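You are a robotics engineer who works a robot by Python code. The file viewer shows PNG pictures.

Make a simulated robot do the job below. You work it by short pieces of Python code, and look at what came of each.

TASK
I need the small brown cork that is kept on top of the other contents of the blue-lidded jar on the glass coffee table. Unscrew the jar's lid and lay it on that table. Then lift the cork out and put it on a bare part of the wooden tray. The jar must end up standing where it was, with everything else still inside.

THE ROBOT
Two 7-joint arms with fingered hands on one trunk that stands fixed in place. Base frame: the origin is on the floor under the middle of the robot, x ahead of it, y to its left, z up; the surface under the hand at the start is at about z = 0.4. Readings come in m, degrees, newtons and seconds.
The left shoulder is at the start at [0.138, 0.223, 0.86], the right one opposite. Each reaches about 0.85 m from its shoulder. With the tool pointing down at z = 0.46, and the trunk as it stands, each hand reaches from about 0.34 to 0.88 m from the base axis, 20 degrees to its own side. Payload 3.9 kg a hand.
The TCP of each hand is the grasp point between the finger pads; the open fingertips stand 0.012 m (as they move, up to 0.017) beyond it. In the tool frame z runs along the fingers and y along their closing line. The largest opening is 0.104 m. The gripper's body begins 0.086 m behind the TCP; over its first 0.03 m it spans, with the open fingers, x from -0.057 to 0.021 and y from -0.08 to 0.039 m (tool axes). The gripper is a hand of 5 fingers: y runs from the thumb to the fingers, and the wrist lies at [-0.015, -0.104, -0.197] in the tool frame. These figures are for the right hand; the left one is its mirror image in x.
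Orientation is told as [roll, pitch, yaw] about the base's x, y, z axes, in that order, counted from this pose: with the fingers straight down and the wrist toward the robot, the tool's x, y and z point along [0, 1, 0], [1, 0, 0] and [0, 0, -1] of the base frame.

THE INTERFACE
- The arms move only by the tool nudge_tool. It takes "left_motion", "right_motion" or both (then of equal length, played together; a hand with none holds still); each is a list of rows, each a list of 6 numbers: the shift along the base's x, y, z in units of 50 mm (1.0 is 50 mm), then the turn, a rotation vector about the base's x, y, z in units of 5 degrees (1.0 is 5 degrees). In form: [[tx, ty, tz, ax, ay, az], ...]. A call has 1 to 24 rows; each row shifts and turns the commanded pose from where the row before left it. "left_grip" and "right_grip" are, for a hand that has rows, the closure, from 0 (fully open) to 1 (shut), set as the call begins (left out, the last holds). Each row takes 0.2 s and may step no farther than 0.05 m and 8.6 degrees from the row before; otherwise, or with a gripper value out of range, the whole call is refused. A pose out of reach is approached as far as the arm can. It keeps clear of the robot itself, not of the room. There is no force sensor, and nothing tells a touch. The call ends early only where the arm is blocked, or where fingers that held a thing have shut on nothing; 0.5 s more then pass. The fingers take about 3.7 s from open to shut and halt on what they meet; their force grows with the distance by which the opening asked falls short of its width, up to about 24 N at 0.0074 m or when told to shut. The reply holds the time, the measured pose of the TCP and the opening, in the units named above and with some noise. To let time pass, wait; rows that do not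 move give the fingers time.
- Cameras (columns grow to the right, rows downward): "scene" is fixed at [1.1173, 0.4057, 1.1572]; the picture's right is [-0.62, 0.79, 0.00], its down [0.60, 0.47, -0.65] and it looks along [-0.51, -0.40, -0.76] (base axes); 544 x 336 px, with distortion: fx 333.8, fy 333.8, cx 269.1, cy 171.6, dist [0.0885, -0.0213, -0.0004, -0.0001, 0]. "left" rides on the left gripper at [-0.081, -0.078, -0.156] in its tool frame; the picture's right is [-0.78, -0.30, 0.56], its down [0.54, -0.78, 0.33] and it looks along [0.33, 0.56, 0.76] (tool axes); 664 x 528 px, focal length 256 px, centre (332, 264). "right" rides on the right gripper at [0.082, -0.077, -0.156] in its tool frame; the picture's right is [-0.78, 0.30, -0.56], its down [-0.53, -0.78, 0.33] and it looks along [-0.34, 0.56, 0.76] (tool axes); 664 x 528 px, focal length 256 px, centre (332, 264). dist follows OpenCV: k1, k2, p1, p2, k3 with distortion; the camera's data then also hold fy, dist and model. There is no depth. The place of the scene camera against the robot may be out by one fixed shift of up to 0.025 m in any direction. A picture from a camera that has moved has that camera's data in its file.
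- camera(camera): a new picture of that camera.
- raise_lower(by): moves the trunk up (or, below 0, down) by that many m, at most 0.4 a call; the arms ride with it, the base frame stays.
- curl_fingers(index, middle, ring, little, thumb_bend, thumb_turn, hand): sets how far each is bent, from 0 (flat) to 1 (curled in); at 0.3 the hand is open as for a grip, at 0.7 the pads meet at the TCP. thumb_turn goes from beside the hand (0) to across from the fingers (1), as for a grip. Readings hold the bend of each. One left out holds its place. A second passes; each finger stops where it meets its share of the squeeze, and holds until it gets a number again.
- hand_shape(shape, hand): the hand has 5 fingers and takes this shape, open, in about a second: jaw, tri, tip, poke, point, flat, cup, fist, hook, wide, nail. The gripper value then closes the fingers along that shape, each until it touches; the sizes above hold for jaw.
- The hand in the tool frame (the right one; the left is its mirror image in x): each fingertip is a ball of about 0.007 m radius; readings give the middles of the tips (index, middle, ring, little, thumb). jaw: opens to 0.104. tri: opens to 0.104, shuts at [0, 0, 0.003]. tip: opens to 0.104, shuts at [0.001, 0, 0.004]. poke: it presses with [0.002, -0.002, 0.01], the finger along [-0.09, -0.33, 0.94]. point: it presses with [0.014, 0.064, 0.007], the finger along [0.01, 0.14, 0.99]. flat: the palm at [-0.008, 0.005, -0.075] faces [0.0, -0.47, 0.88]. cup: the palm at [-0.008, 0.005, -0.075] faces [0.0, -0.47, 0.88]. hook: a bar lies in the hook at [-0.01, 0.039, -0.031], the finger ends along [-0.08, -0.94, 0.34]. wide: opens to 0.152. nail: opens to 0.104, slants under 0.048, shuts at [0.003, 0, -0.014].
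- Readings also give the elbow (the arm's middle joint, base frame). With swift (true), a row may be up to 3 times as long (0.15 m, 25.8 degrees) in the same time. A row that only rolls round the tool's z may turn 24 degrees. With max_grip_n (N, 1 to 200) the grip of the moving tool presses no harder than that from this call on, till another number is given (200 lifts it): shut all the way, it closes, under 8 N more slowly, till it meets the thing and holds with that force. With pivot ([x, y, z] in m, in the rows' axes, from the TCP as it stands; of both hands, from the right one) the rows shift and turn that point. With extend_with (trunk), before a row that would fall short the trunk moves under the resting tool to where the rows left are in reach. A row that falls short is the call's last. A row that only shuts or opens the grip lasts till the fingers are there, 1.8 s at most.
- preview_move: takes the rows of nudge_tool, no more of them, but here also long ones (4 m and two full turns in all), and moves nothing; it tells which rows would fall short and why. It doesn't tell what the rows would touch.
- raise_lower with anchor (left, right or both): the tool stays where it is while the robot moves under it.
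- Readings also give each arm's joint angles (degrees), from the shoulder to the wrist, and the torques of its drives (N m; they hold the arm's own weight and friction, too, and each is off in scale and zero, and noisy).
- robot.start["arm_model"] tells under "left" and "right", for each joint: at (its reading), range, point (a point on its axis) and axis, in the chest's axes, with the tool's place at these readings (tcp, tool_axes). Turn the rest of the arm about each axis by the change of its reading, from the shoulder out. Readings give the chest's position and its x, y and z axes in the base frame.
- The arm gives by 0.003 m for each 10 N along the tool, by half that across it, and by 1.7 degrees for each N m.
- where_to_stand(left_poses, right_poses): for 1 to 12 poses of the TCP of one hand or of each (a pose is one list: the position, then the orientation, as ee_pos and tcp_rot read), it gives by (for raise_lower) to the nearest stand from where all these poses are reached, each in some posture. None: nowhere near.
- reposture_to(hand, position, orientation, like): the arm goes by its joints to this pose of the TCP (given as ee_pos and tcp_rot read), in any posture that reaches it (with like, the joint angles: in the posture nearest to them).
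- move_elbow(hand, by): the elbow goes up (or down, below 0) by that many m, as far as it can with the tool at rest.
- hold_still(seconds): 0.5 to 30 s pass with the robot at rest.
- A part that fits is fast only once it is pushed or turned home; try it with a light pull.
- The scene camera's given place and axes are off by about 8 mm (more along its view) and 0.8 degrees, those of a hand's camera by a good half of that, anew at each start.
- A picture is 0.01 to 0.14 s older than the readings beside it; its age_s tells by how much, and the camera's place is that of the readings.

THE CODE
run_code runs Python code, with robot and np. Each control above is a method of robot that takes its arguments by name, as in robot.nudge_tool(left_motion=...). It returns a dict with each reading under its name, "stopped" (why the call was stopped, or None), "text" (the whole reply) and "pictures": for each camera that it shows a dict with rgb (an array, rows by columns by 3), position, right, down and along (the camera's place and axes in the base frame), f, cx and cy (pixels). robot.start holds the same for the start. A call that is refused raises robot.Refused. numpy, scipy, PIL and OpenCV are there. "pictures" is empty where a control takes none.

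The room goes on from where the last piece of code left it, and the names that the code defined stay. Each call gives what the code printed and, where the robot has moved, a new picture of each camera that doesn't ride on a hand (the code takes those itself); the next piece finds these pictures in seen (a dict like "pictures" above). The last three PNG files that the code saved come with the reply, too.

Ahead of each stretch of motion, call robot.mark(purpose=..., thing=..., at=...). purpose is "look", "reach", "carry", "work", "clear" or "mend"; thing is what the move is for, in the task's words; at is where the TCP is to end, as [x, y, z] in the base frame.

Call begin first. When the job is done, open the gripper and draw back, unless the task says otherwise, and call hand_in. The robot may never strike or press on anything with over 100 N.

Request:
begin()

```text
The code runs in /workdir/runs/start0.
clock: 0.0
left_ee_pos: [0.5385, 0.2739, 0.7851]
left_tcp_rot: [0.0, 0.1, 0.0]
left_gripper_width: 0.1039
left_shape: jaw
left_bend: [0.3, 0.3, 0.3, 0.3, 0.3, 0.97]
left_fingertips: [[-0.0057, 0.058, 0.0029], [0.0109, 0.0596, 0.0042], [0.0283, 0.0595, 0.0003], [0.0429, 0.0571, -0.019], [0.0005, -0.0591, 0.0022]]
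left_joint angles: [82.6, 49.8, -19.4, 126.4, 59.7, -114.1, 43.3]
left_joint torques: [8.96, 6.82, 3.94, 0.24, -0.49, 0.65, -0.01]
left_elbow: [0.3267, 0.469, 0.7551]
right_ee_pos: [0.578, -0.1727, 0.737]
right_tcp_rot: [0.0, 0.1, 0.1]
right_gripper_width: 0.1037
right_shape: jaw
right_bend: [0.3, 0.3, 0.3, 0.3, 0.3, 0.97]
right_fingertips: [[0.0069, 0.0588, 0.0024], [-0.0113, 0.059, 0.0037], [-0.0275, 0.0588, -0.0003], [-0.0428, 0.0573, -0.0195], [-0.0005, -0.0589, 0.0021]]
right_joint angles: [85.9, 35.4, -37.0, 122.1, 44.8, -112.2, 51.3]
right_joint torques: [12.47, 4.03, 2.87, 1.47, -0.56, 0.28, 0.02]
right_elbow: [0.3811, -0.4035, 0.7321]
trunk travel left (down, up): [-0.024, 0.368]
chest position: [0.1064, 0.0005, 0.8883]
chest axes: [[0.8879, -0.0002, -0.46], [0.0, 1.0, -0.0005], [0.46, 0.0004, 0.8879]]
at 0 s; pictures: scene
```

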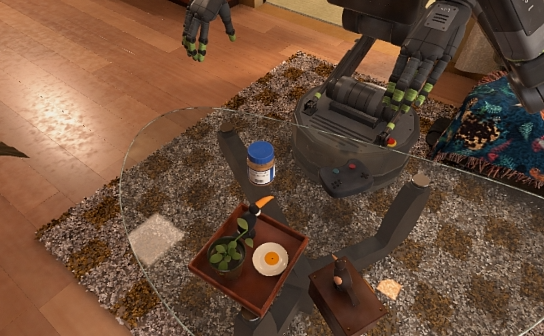

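```python
from PIL import Image
import cv2, json
print(robot.start.keys())
print(robot.start['arm_model'])
P={}
for c in ['scene','left','right']:
    r=robot.camera(camera=c)
    p=r['pictures'][c]; P[c]=p
    print(c,{k:v for k,v in p.items() if k!='rgb'})
    im=Image.fromarray(p['rgb'])
    s=3 if c=='scene' else 2
    im.resize((im.width*s,im.height*s),Image.LANCZOS).save(c+'.png')
```

```text
dict_keys(['stopped', 'text', 'clock', 'left_ee_pos', 'left_tcp_rot', 'left_gripper_width', 'left_shape', 'left_bend', 'left_fingertips', 'left_joint angles', 'left_joint torques', 'left_elbow', 'right_ee_pos', 'right_tcp_rot', 'right_gripper_width', 'right_shape', 'right_bend', 'right_fingertips', 'right_joint angles', 'right_joint torques', 'right_elbow', 'trunk travel left (down, up)', 'chest position', 'chest axes', 'pictures', 'arm_model'])
{'left': {'at': [82.64, 49.78, -19.41, 126.42, 59.72, -114.13, 43.28], 'range': [[-66.0, 170.0], [-23.0, 147.0], [-147.0, 147.0], [2.0, 144.0], [-164.0, 164.0], [-115.0, 115.0], [-172.0, 172.0]], 'point': [[0.0414, 0.1531, -0.0102], [0.0414, 0.2226, -0.0102], [0.1044, 0.2977, -0.0181], [0.2587, 0.4686, -0.0183], [0.2653, 0.4177, 0.0662], [0.2481, 0.2889, 0.2255], [0.2978, 0.2889, 0.2019]], 'axis': [[0.0002, -1.0, -0.0004], [0.1241, -0.0004, 0.9923], [-0.6405, -0.7638, 0.0798], [0.6735, -0.6087, -0.4194], [0.0835, 0.6264, -0.775], [-0.2947, -0.7274, -0.6197], [-0.9029, -0.0005, 0.4299]], 'slides': [False, False, False, False, False, False, False], 'tcp': [0.4319, 0.274, 0.0989], 'tool_axes': [[-0.0001, 1.0, 0.0009], [0.8867, -0.0003, 0.4624], [0.4624, 0.0008, -0.8867]]}, 'right': {'at': [85.93, 35.4, -37.0, 122.11, 44.77, -112.17, 51.33], 'range': [[-66.0, 170.0], [-23.0, 147.0], [-147.0, 147.0], [2.0, 144.0], [-164.0, 164.0], [-115.0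, 115.0], [-172.0, 172.0]], 'point': [[0.0415, -0.1539, -0.0104], [0.0415, -0.2235, -0.0104], [0.1215, -0.2804, -0.0158], [0.316, -0.4034, -0.0129], [0.3251, -0.338, 0.0606], [0.3061, -0.1893, 0.2014], [0.3558, -0.1893, 0.1777]], 'axis': [[0.0002, -1.0, -0.0004], [-0.067, 0.0004, -0.9978], [0.8134, -0.5791, -0.0548], [-0.4212, -0.6513, 0.6312], [-0.0925, 0.7231, 0.6845], [0.3365, -0.6243, 0.705], [0.9027, 0.0008, -0.4302]], 'slides': [False, False, False, False, False, False, False], 'tcp': [0.4899, -0.1741, 0.0747], 'tool_axes': [[-0.001, 1.0, -0.0003], [0.8868, 0.001, 0.4621], [0.4621, 0.0002, -0.8868]]}}
scene {'position': array([1.1173, 0.4057, 1.1572]), 'right': array([-0.6164,  0.7874,  0.    ]), 'down': array([ 0.5961,  0.4667, -0.6534]), 'along': array([-0.5145, -0.4027, -0.757 ]), 'f': 333.8, 'cx': 269.1, 'cy': 171.6, 'fy': 333.8, 'dist': array([ 0.0885, -0.0213, -0.0004, -0.0001,  0.    ]), 'model': 'radial', 'age_s': 0.078}
left {'position': array([0.4603, 0.1925, 0.94  ]), 'right': array([-0.2964, -0.7775, -0.5547]), 'down': array([-0.7767,  0.5342, -0.3337]), 'along': array([ 0.5558,  0.3319, -0.7622]), 'f': 256.3, 'cx': 332.0, 'cy': 264.0, 'age_s': 0.087}
right {'position': array([ 0.5005, -0.0934,  0.892 ]), 'right': array([ 0.299 , -0.775 ,  0.5567]), 'down': array([-0.777 , -0.5365, -0.3294]), 'along': array([ 0.5539, -0.334 , -0.7627]), 'f': 256.3, 'cx': 332.0, 'cy': 264.0, 'age_s': 0.088}
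at 0 s; pictures: scene.png, left.png, right.png
```

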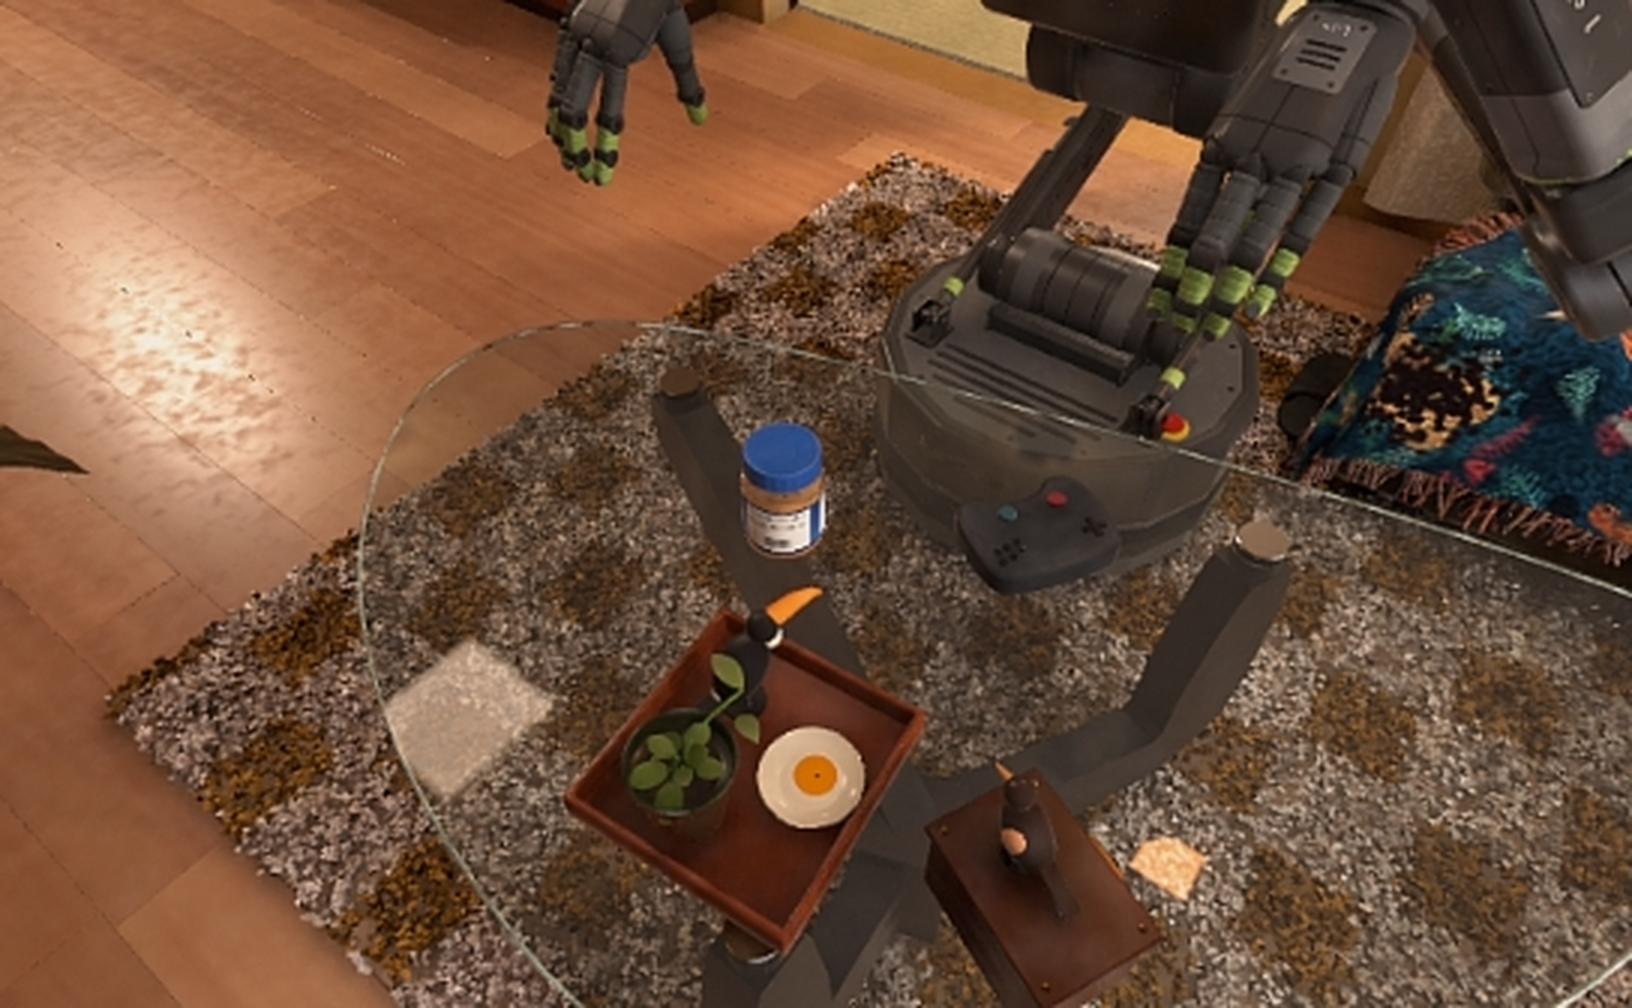

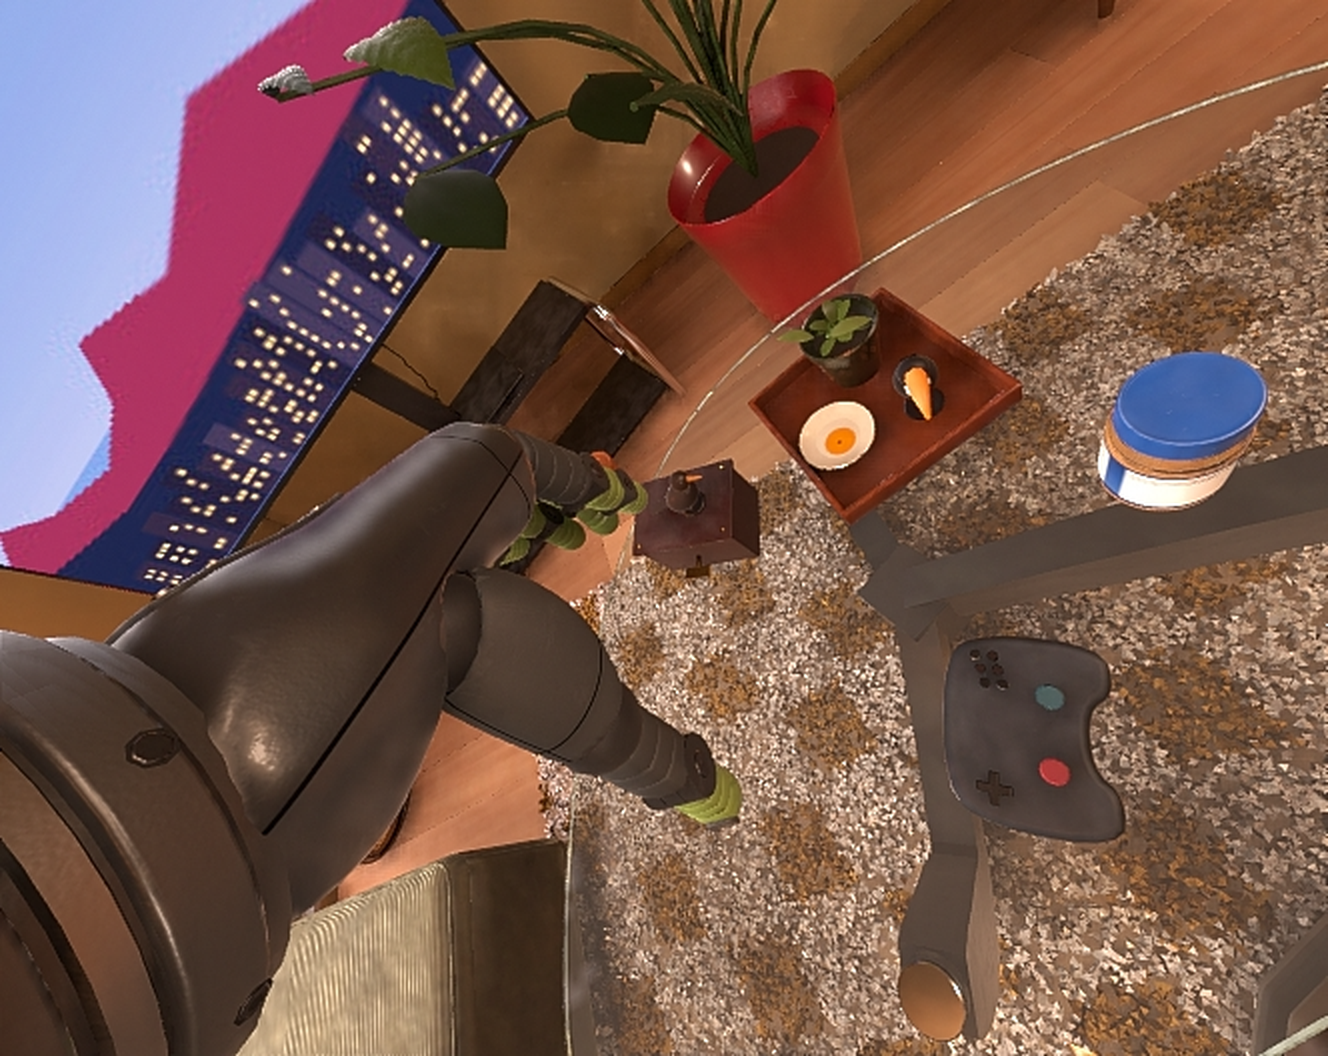

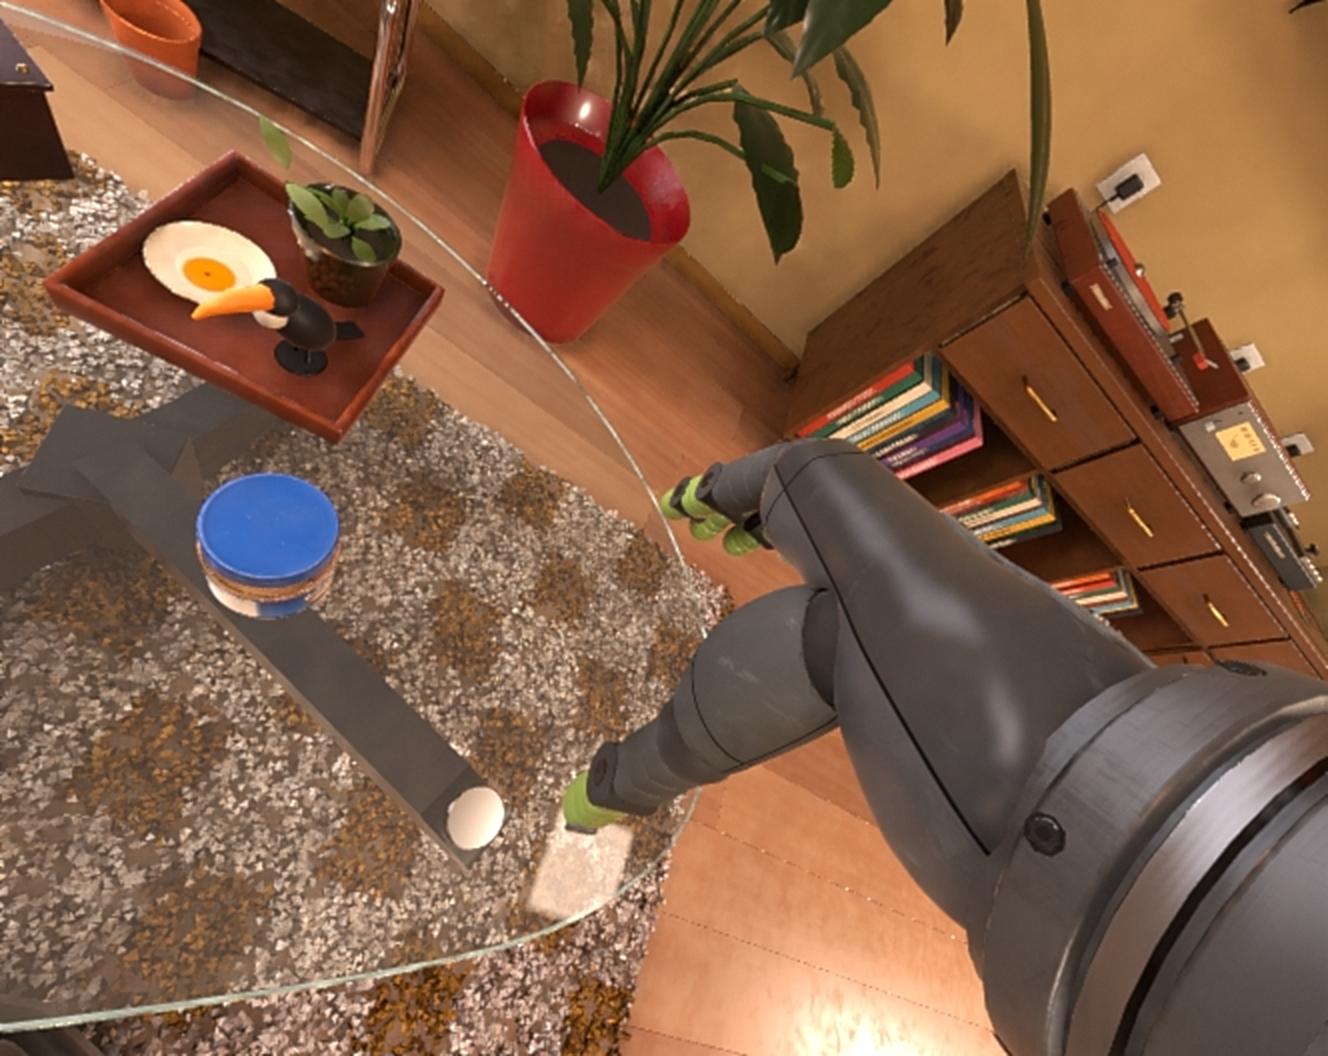

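```python
def ray(p,u,v):
    if 'dist' in p:
        K=np.array([[p['f'],0,p['cx']],[0,p['fy'],p['cy']],[0,0,1]])
        x,y=cv2.undistortPoints(np.array([[[u,v]]],float),K,np.array(p['dist']))[0,0]
    else:
        x=(u-p['cx'])/p['f'];y=(v-p['cy'])/p['f']
    d=x*np.array(p['right'])+y*np.array(p['down'])+np.array(p['along'])
    return np.array(p['position']),d/np.linalg.norm(d)
def proj(p,X):
    X=np.atleast_2d(X)-p['position']
    x=X@p['right']/(X@p['along']);y=X@p['down']/(X@p['along'])
    if 'dist' in p:
        k1,k2,p1,p2,k3=p['dist'];r2=x*x+y*y;s=1+k1*r2+k2*r2**2+k3*r2**3
        x,y=x*s+2*p1*x*y+p2*(r2+2*x*x),y*s+p1*(r2+2*y*y)+2*p2*x*y
    return np.stack([p['cx']+p['f']*x,p['cy']+p['f']*y],1)
def tri(rays):
    A=np.zeros((3,3));b=np.zeros(3)
    for o,d in rays:
        M=np.eye(3)-np.outer(d,d);A+=M;b+=M@o
    X=np.linalg.solve(A,b)
    return X,[round(float(np.linalg.norm(np.cross(X-o,d))),4) for o,d in rays]
def onz(p,u,v,z):
    o,d=ray(p,u,v);return o+d*(z-o[2])/d[2]
def crop(p,box,s,name):
    im=Image.fromarray(p['rgb']).crop(box);im=im.resize((im.width*s,im.height*s),Image.BICUBIC);im.save(name);return im
np.set_printoptions(precision=4,suppress=True)
S,L,R=P['scene'],P['left'],P['right']
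def T3(s,l,r):
    rs=[]
    if s: rs.append(ray(S,(s[0]+.5)/3-.5,(s[1]+.5)/3-.5))
    if l: rs.append(ray(L,(l[0]+.5)/2-.5,(l[1]+.5)/2-.5))
    if r: rs.append(ray(R,(r[0]+.5)/2-.5,(r[1]+.5)/2-.5))
    return tri(rs)
print('lid',T3((782,448),(1191,399),(268,525)), T3(None,(1191,399),(268,525)))
print('tray c1',T3((727,610),(1021,387),(335,432)))
print('tray c2',T3((923,714),(847,516),(50,285)))
print('tray c3',T3((783,945),(750,402),(233,153)))
print('tray c4',T3((567,798),(882,289),(442,288)))
print('candle',T3((817,775),(840,440),(207,273)))
print('pad R',T3((680,380),None,(475,817)))
print('pad L',T3((1262,540),(931,1000),None))
print('red',T3((1055,498),(1054,771),None))
print('beak',T3((821,592),(928,418),(192,317)))
crop(S,(230,125,295,200),12,'a.png');crop(L,(530,160,650,270),8,'b.png');crop(R,(80,220,190,330),8,'c.png')
```

```text
lid (array([ 0.6148, -0.0122,  0.502 ]), [0.0063, 0.0061, 0.0098]) (array([ 0.6063, -0.0091,  0.5218]), [0.0038, 0.0038])
tray c1 (array([0.7392, 0.0206, 0.4105]), [0.005, 0.0069, 0.01])
tray c2 (array([0.7188, 0.2205, 0.4117]), [0.0048, 0.005, 0.0084])
tray c3 (array([0.9333, 0.2456, 0.4111]), [0.0058, 0.0063, 0.0113])
tray c4 (array([0.9533, 0.0433, 0.4128]), [0.0049, 0.0059, 0.0097])
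candle (array([0.8119, 0.1814, 0.3992]), [0.0053, 0.006, 0.0102])
pad R (array([ 0.5063, -0.2567,  0.3686]), [0.0055, 0.0055])
pad L (array([0.3307, 0.3657, 0.3741]), [0.0015, 0.0015])
red (array([0.4461, 0.1897, 0.4172]), [0.0004, 0.0004])
beak (array([0.7185, 0.1125, 0.4917]), [0.0052, 0.0052, 0.0093])
at 0 s; pictures: a.png, b.png, c.png
```

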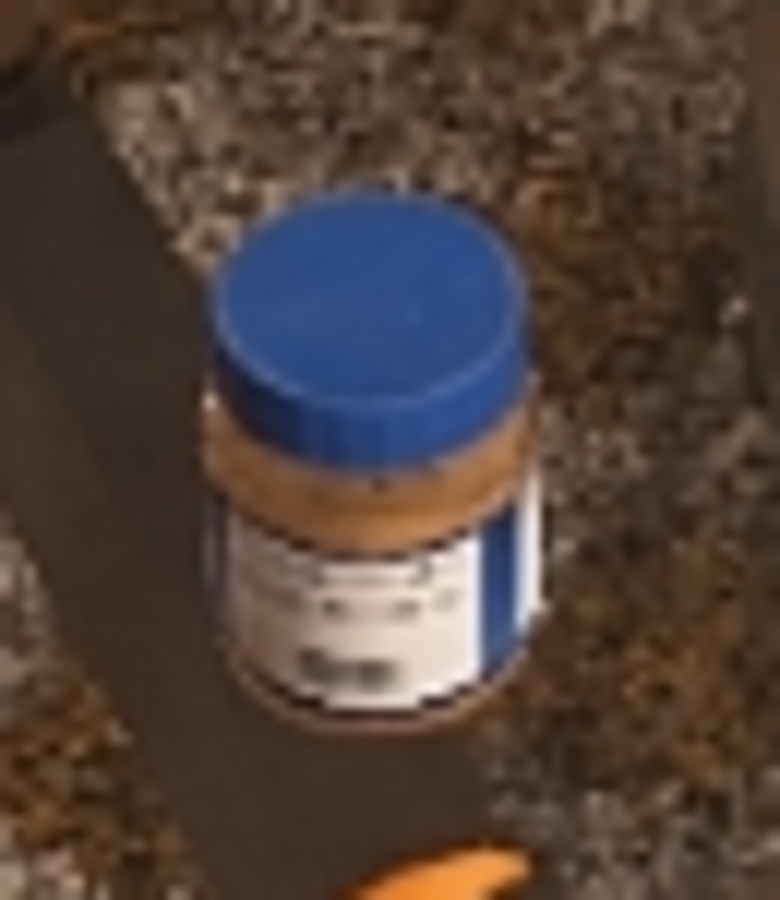

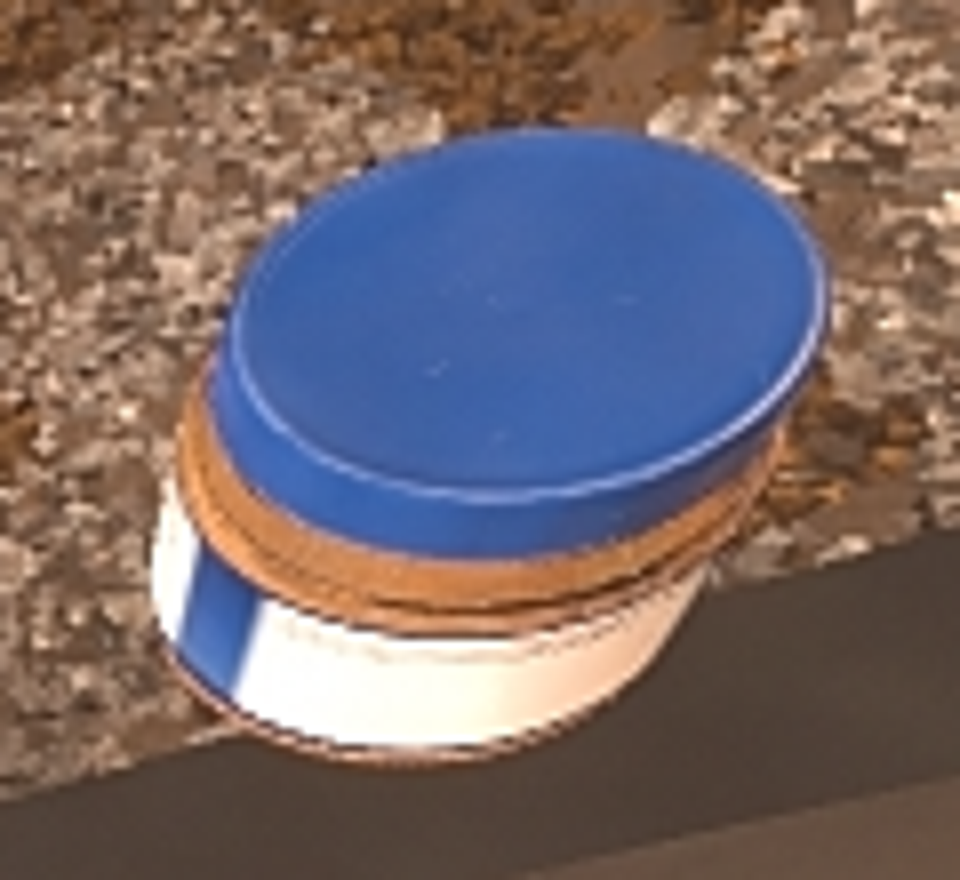

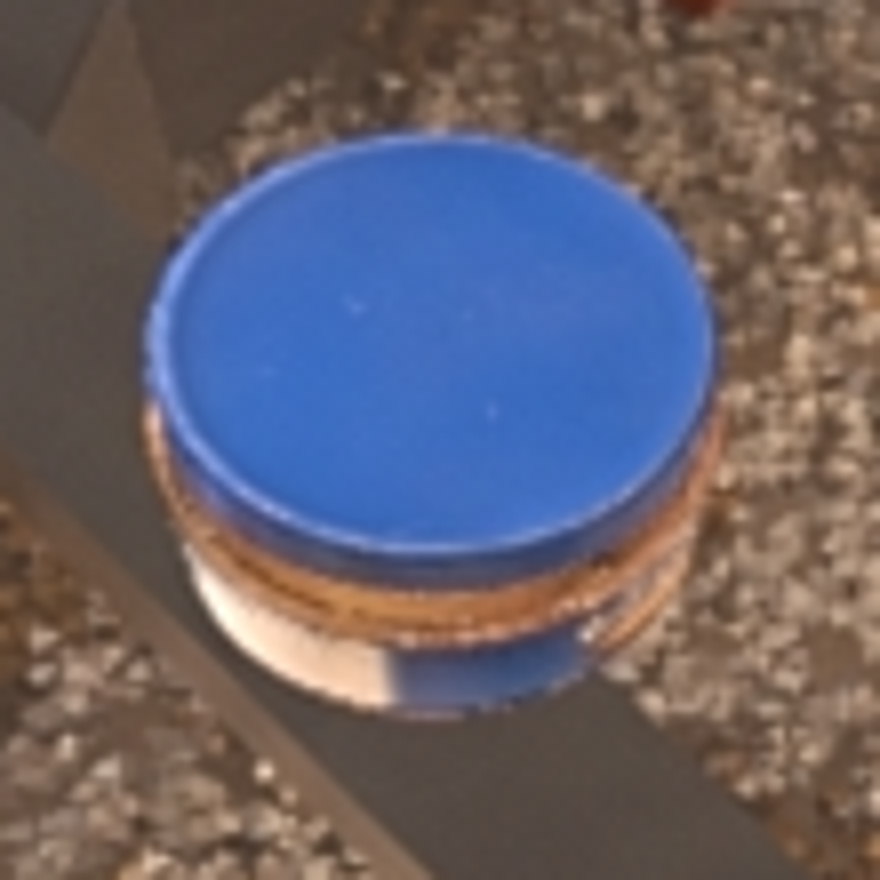

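```python
from scipy.spatial.transform import Rotation as Rot
from PIL import ImageDraw
R0=np.array([[0,1,0],[1,0,0],[0,0,-1.]]).T
def Rof(rpy): return Rot.from_euler('xyz',rpy,degrees=True).as_matrix()@R0
def rpy_of(M): return Rot.from_matrix(M@R0.T).as_euler('xyz',degrees=True)
def tips(st,h): return np.array(st[h+'_ee_pos'])+np.array(st[h+'_fingertips'])@Rof(st[h+'_tcp_rot']).T
def cropm(p,box,s,pts=None,r=3):
    im=Image.fromarray(p['rgb']).crop(box);im=im.resize((im.width*s,im.height*s),Image.BICUBIC)
    d=ImageDraw.Draw(im)
    if pts is not None:
        for u,v in proj(p,pts):
            x=(u+.5-box[0])*s;y=(v+.5-box[1])*s
            d.ellipse([x-r,y-r,x+r,y+r],outline=(255,0,255))
    return im
st=robot.start
def cat(ims,name):
    W=sum(i.width for i in ims);H=max(i.height for i in ims);o=Image.new('RGB',(W,H));x=0
    for i in ims:o.paste(i,(x,0));x+=i.width
    o.save(name)
cat([cropm(S,(175,10,245,80),10,tips(st,'right')),cropm(S,(370,60,440,130),10,tips(st,'left'))],'a.png')
cat([cropm(L,(240,210,340,310),7,tips(st,'left')),cropm(L,(300,350,400,450),7,tips(st,'left'))],'b.png')
cat([cropm(R,(310,210,410,310),7,tips(st,'right')),cropm(R,(250,350,350,450),7,tips(st,'right'))],'c.png')
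```

```text
at 0 s; pictures: a.png, b.png, c.png
```

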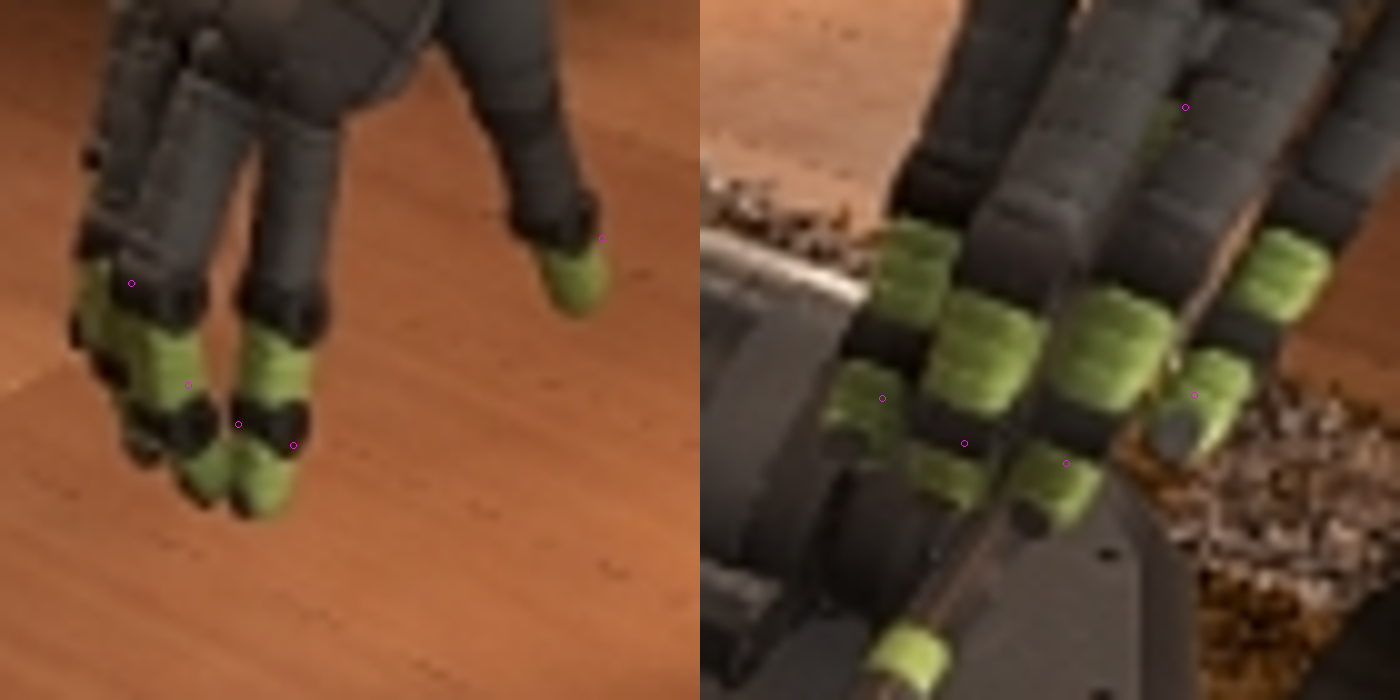

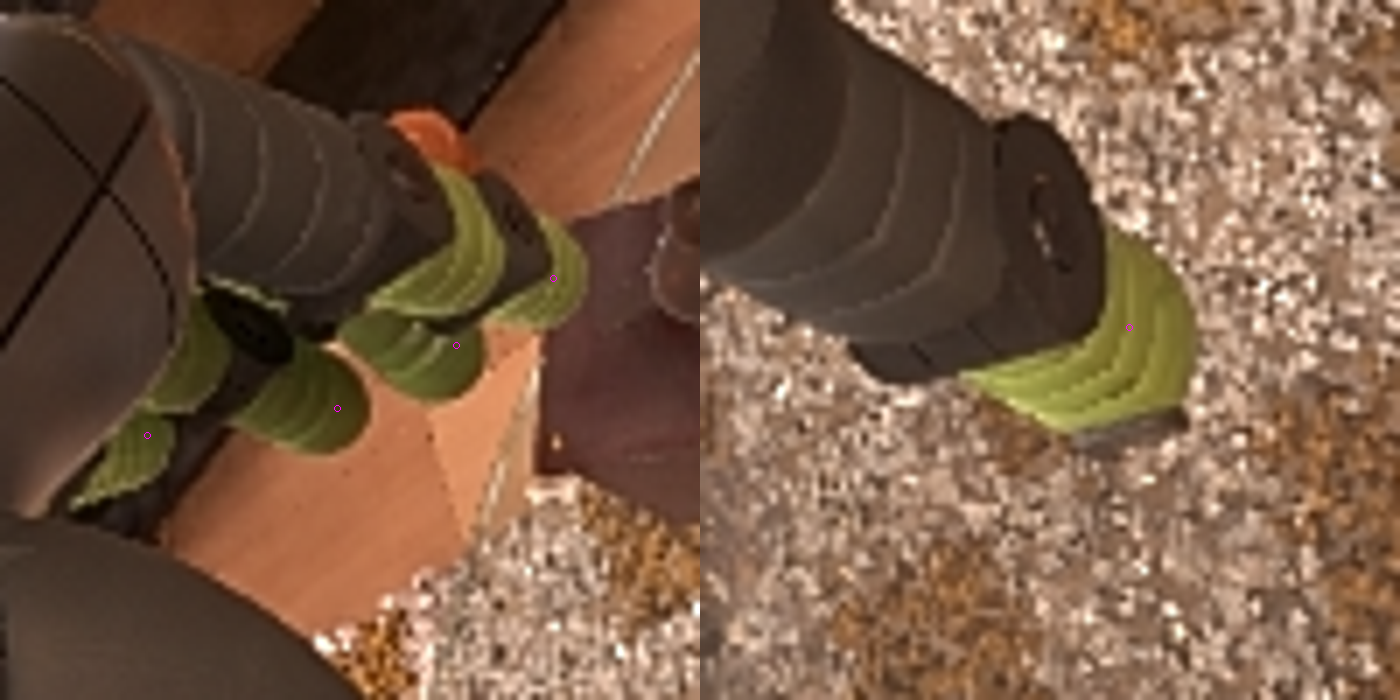

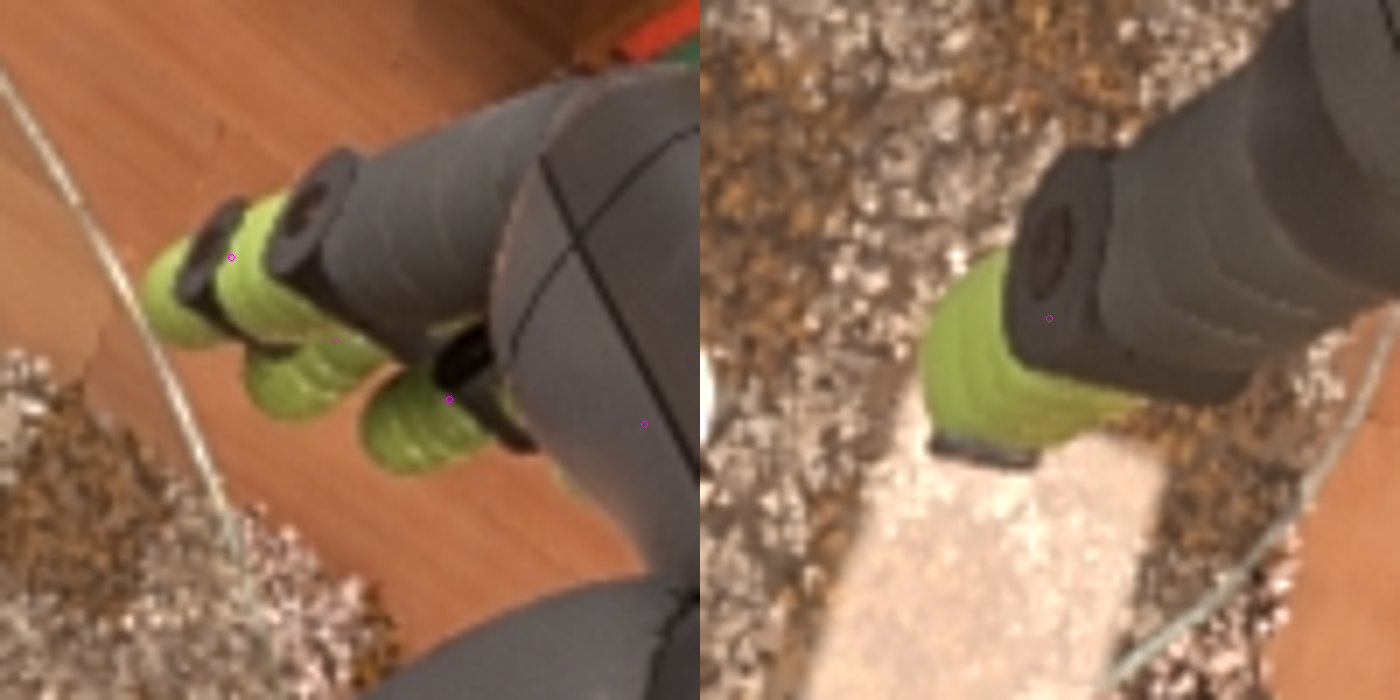

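```python
from scipy.optimize import least_squares
def corr(p,c):
    M=np.stack([p['right'],p['down'],p['along']],1)
    U,_,Vt=np.linalg.svd(M);M=U@Vt
    q=dict(p);q['position']=p['position']+M@c[:3]
    M2=M@Rot.from_rotvec(c[3:6]).as_matrix()
    q['right'],q['down'],q['along']=M2.T
    return q
def uc(box,s,x,y): return (box[0]+x/s-.5,box[1]+y/s-.5)
tr,tl=tips(st,'right'),tips(st,'left')
known=[]
for i,xy in zip([0,1,2,4],[(262,488),(205,478),(152,437),(577,287)]): known.append(('scene',S,tr[i],uc((175,10),10,*xy),0.7))
for i,xy in zip([0,1,2,3],[(158,428),(242,478),(345,500),(485,428)]): known.append(('scene',S,tl[i],uc((370,60),10,*xy),1.0))
for i,xy in zip([0,1,2],[(535,275),(432,349),(318,402)]): known.append(('left',L,tl[i],uc((240,210),7,*xy),1.2))
known.append(('left',L,tl[4],uc((300,350),7,420,345),2))
for i,xy in zip([0,1,2],[(193,295),(298,369),(412,422)]): known.append(('right',R,tr[i],uc((310,210),7,*xy),1.2))
known.append(('right',R,tr[4],uc((250,350),7,297,365),2))
def obs3(s,l,r):
    o=[]
    if s:o.append(('scene',S,uc((0,0),3,*s)))
    if l:o.append(('left',L,uc((0,0),2,*l)))
    if r:o.append(('right',R,uc((0,0),2,*r)))
    return o
pts={'lid':[('scene',S,uc((230,125),12,370,298)),('left',L,uc((530,160),8,527,310)),('right',R,uc((80,220),8,435,338))],
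'c1':obs3((727,610),(1021,387),(335,435)),'c2':obs3((923,714),(847,516),(50,285)),'c3':obs3((783,945),(750,402),(233,153)),'c4':obs3((567,798),(882,289),(442,288)),
'candle':obs3((817,775),(840,440),(207,273)),'padR':obs3((680,380),None,(475,817)),'padL':obs3((1262,540),(931,1000),None),'red':obs3((1055,498),(1054,771),None),'teal':obs3((1007,513),(1048,696),None),
'beak':obs3((821,592),(928,418),(192,317))}
idx={'scene':0,'left':1,'right':2}
def BA(known,pts):
    names=list(pts)
    x0=np.concatenate([np.zeros(18)]+[tri([ray(p,*uv) for c,p,uv in pts[n]])[0] for n in names])
    sig=np.array([.012,.012,.015,.009,.009,.009]+[.003,.003,.004,.006,.006,.006]*2)
    def res(x):
        C=x[:18].reshape(3,6);r=list(x[:18]/sig)
        for c,p,X,uv,s in known: r+=list((proj(corr(p,C[idx[c]]),X)[0]-uv)/s)
        for i,n in enumerate(names):
            for c,p,uv in pts[n]: r+=list((proj(corr(p,C[idx[c]]),x[18+3*i:21+3*i])[0]-uv)/0.6)
        return np.array(r)
    o=least_squares(res,x0,x_scale=0.01)
    sd=np.sqrt(np.diag(np.linalg.inv(o.jac.T@o.jac)))
    print('cost',o.cost,len(o.fun));print(o.x[:18].reshape(3,6))
    for i,n in enumerate(names):print(n,o.x[18+3*i:21+3*i],sd[18+3*i:21+3*i])
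    return o.x[:18].reshape(3,6),{n:o.x[18+3*i:21+3*i] for i,n in enumerate(names)}
C,X=BA(known,pts)
Sc,Lc,Rc=corr(S,C[0]),corr(L,C[1]),corr(R,C[2])
def circ(c,r,z,n=48):
    a=np.linspace(0,2*np.pi,n,endpoint=False);return np.stack([c[0]+r*np.cos(a),c[1]+r*np.sin(a),np.full(n,z)],1)
J=X['lid']
def showjar(rings):
    pp=np.concatenate([circ(J,r,z) for r,z in rings])
    cropm(Sc,(230,125,295,200),12,pp,2).save('a.png');cropm(Lc,(530,160,650,270),8,pp,2).save('b.png');cropm(Rc,(80,220,190,330),8,pp,2).save('c.png')
showjar([(0.037,J[2]),(0.037,J[2]-.022),(0.042,0.4)])
```

```text
cost 16.951932389390436 108
[[ 0.0051  0.0018  0.0096  0.0173  0.0013  0.0034]
 [ 0.0022  0.0004  0.0031  0.0006 -0.0006  0.0029]
 [ 0.003  -0.0035  0.0011  0.0009  0.0092  0.0027]]
lid [ 0.6125 -0.0111  0.5151] [0.0011 0.0011 0.0019]
c1 [0.7333 0.0196 0.4237] [0.0016 0.0013 0.0025]
c2 [0.7159 0.2153 0.4248] [0.0017 0.0012 0.0026]
c3 [0.9249 0.24   0.4239] [0.0021 0.0014 0.0028]
c4 [0.9432 0.0419 0.4267] [0.002  0.0015 0.0027]
candle [0.8058 0.1771 0.4129] [0.0018 0.0013 0.0026]
padR [ 0.51   -0.2455  0.4025] [0.0019 0.0024 0.0046]
padL [0.3378 0.3596 0.399 ] [0.0025 0.0019 0.0047]
red [0.4478 0.1906 0.4408] [0.0017 0.0014 0.0038]
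teal [0.4923 0.1638 0.4403] [0.0016 0.0014 0.0035]
beak [0.7146 0.1104 0.5023] [0.0014 0.0011 0.0019]
at 0 s; pictures: a.png, b.png, c.png
```

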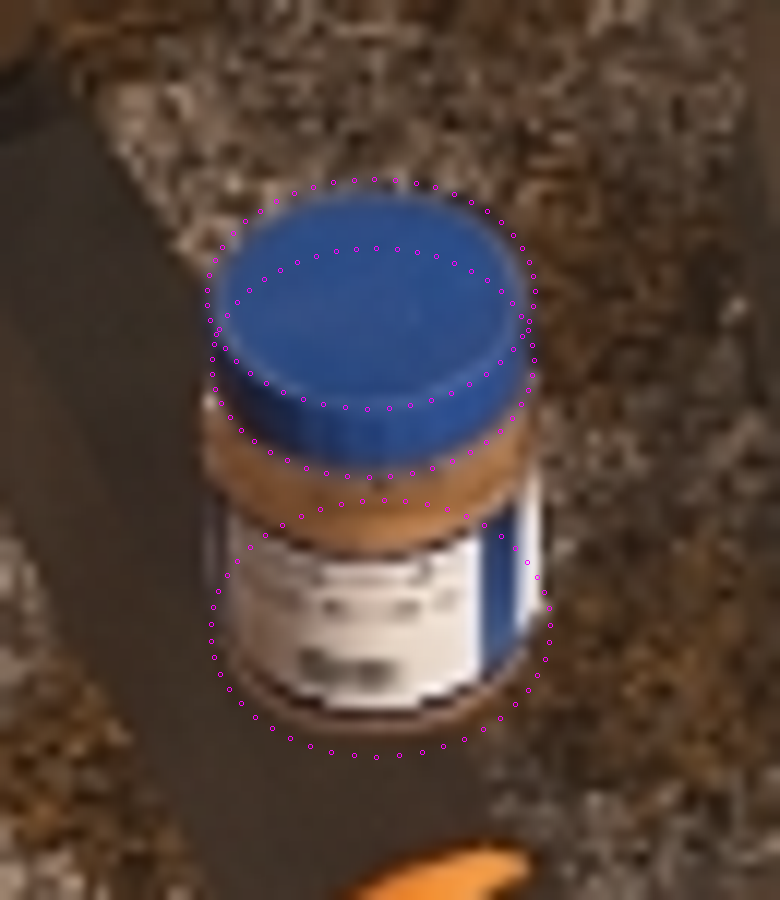

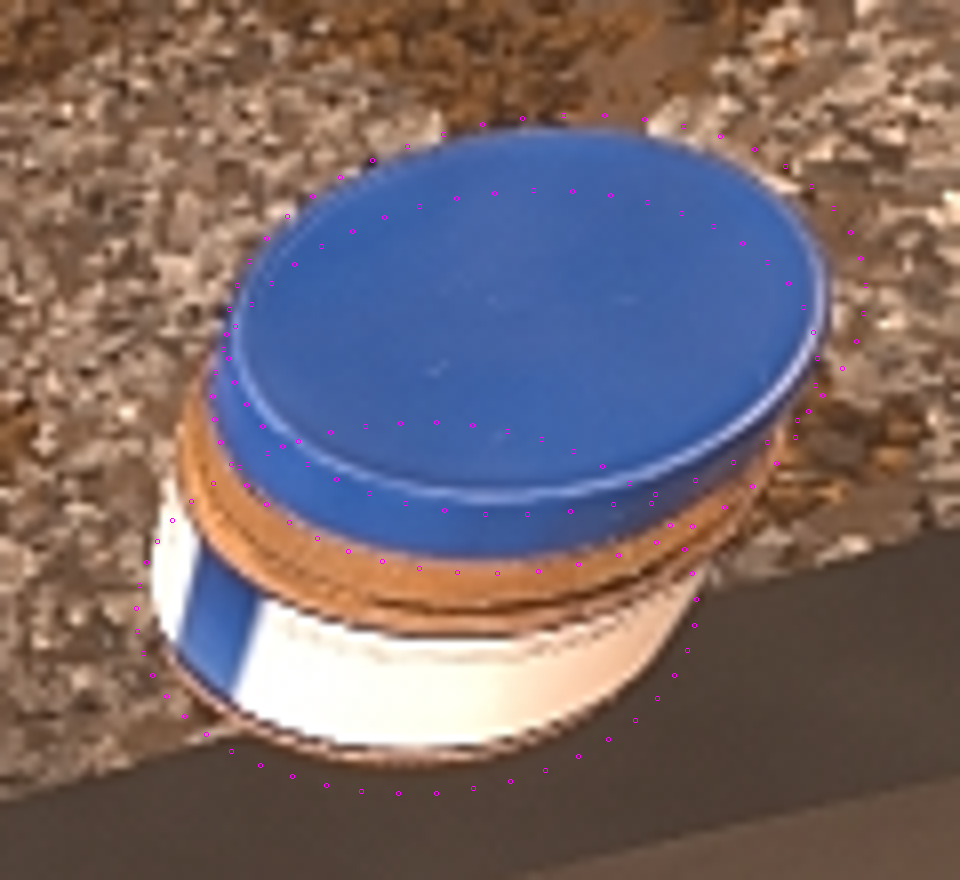

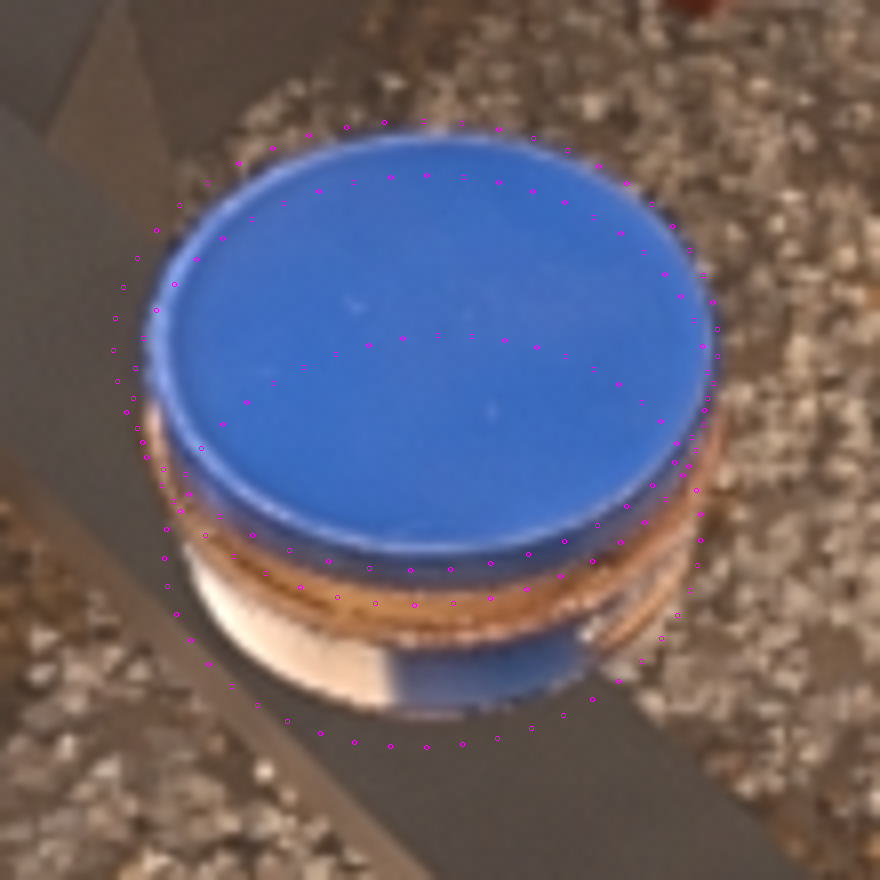

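```python
J=np.array([0.612,-0.010,0.515])
def side(theta,tilt):
    t,k=np.radians([theta,tilt])
    z=np.array([np.cos(t)*np.cos(k),np.sin(t)*np.cos(k),-np.sin(k)]);y=np.array([np.sin(t),-np.cos(t),0]);x=np.cross(y,z)
    return np.stack([x,y,z],1)
def row(p0,M0,p1,M1): return list(np.concatenate([(np.array(p1)-p0)/0.05,Rot.from_matrix(M1@M0.T).as_rotvec(degrees=True)/5]).astype(float))
cmd={h:(np.array(st[h+'_ee_pos']),Rof(st[h+'_tcp_rot'])) for h in ['left','right']}
def prev(h,wps):
    rows=[];p,M=cmd[h]
    for q,N in wps: rows.append(row(p,M,q,N));p,M=np.array(q),N
    try:
        r=robot.preview_move(**{h+'_motion':rows});print(r['text'])
    except robot.Refused as e: print('refused',e)
for th in [50,70,90]:
    M=side(th,20);g=np.array([J[0],J[1],0.452]);print(th,rpy_of(M))
    prev('right',[(g-0.1*M[:,2],M),(g,M)])
for y0 in [-90,-120,-150]:
    g=J+[0,0,-0.008];print(y0)
    prev('left',[(g+[0,0,.08],Rof([0,0,y0])),(g,Rof([0,0,y0]))]+[(g,Rof([0,0,y])) for y in range(y0+15,121,15)])
for pose in [[0.89,0.19,0.42,0,0,0],[0.88,0.19,0.42,0,-20,0],[0.75,0.15,0.42,0,0,0]]:
    print(robot.where_to_stand(left_poses=[pose])['text'])
def ortho(p,z,xr,yr,res=0.0005):
    xs=np.arange(xr[1],xr[0],-res);ys=np.arange(yr[1],yr[0],-res)
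    Y,Xg=np.meshgrid(ys,xs);uv=proj(p,np.stack([Xg.ravel(),Y.ravel(),np.full(Y.size,z)],1)).reshape(*Y.shape,2).astype(np.float32)
    im=Image.fromarray(cv2.remap(p['rgb'],uv[...,0],uv[...,1],cv2.INTER_CUBIC));d=ImageDraw.Draw(im)
    stp=0.05 if res>=0.0004 else 0.01
    for x in np.arange(np.ceil(xr[0]/stp)*stp,xr[1],stp):
        d.text((0,(xr[1]-x)/res),'%.2f'%x,fill=(0,255,255))
        for y in np.arange(np.ceil(yr[0]/stp)*stp,yr[1],stp):
            u,v=(yr[1]-y)/res,(xr[1]-x)/res;d.line([u-3,v,u+3,v],fill=(0,255,255));d.line([u,v-3,u,v+3],fill=(0,255,255));d.text((u,0),'%.2f'%y,fill=(0,255,255))
    return im
cat([ortho(p,0.408,(0.68,0.97),(-0.01,0.27)) for p in (Sc,Lc,Rc)],'a.png')
```

```text
50 [ 70.   0. -40.]
every row is in reach
right fingertips at the last pose, as now bent (base frame): [[0.659, -0.045, 0.456], [0.656, -0.049, 0.44], [0.65, -0.056, 0.425], [0.634, -0.073, 0.418], [0.567, 0.028, 0.451]]
70 [ 70.   0. -20.]
every row is in reach
right fingertips at the last pose, as now bent (base frame): [[0.667, -0.026, 0.456], [0.667, -0.031, 0.44], [0.663, -0.04, 0.425], [0.654, -0.061, 0.418], [0.556, 0.011, 0.451]]
90 [70.  0.  0.]
every row is in reach
right fingertips at the last pose, as now bent (base frame): [[0.669, -0.006, 0.456], [0.67, -0.011, 0.44], [0.67, -0.021, 0.425], [0.668, -0.044, 0.418], [0.552, -0.009, 0.451]]
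-90
every row is in reach
left fingertips at the last pose, as now bent (base frame): [[0.587, 0.044, 0.503], [0.571, 0.036, 0.502], [0.556, 0.029, 0.506], [0.545, 0.018, 0.525], [0.64, -0.06, 0.504]]
-120
every row is in reach
left fingertips at the last pose, as now bent (base frame): [[0.587, 0.044, 0.503], [0.571, 0.036, 0.502], [0.556, 0.029, 0.506], [0.545, 0.018, 0.525], [0.64, -0.06, 0.504]]
-150
every row is in reach
left fingertips at the last pose, as now bent (base frame): [[0.587, 0.044, 0.503], [0.571, 0.036, 0.502], [0.556, 0.029, 0.506], [0.545, 0.018, 0.525], [0.64, -0.06, 0.504]]
by: None
by: None
by: 0.0
at 0 s; pictures: scene, a.png
```

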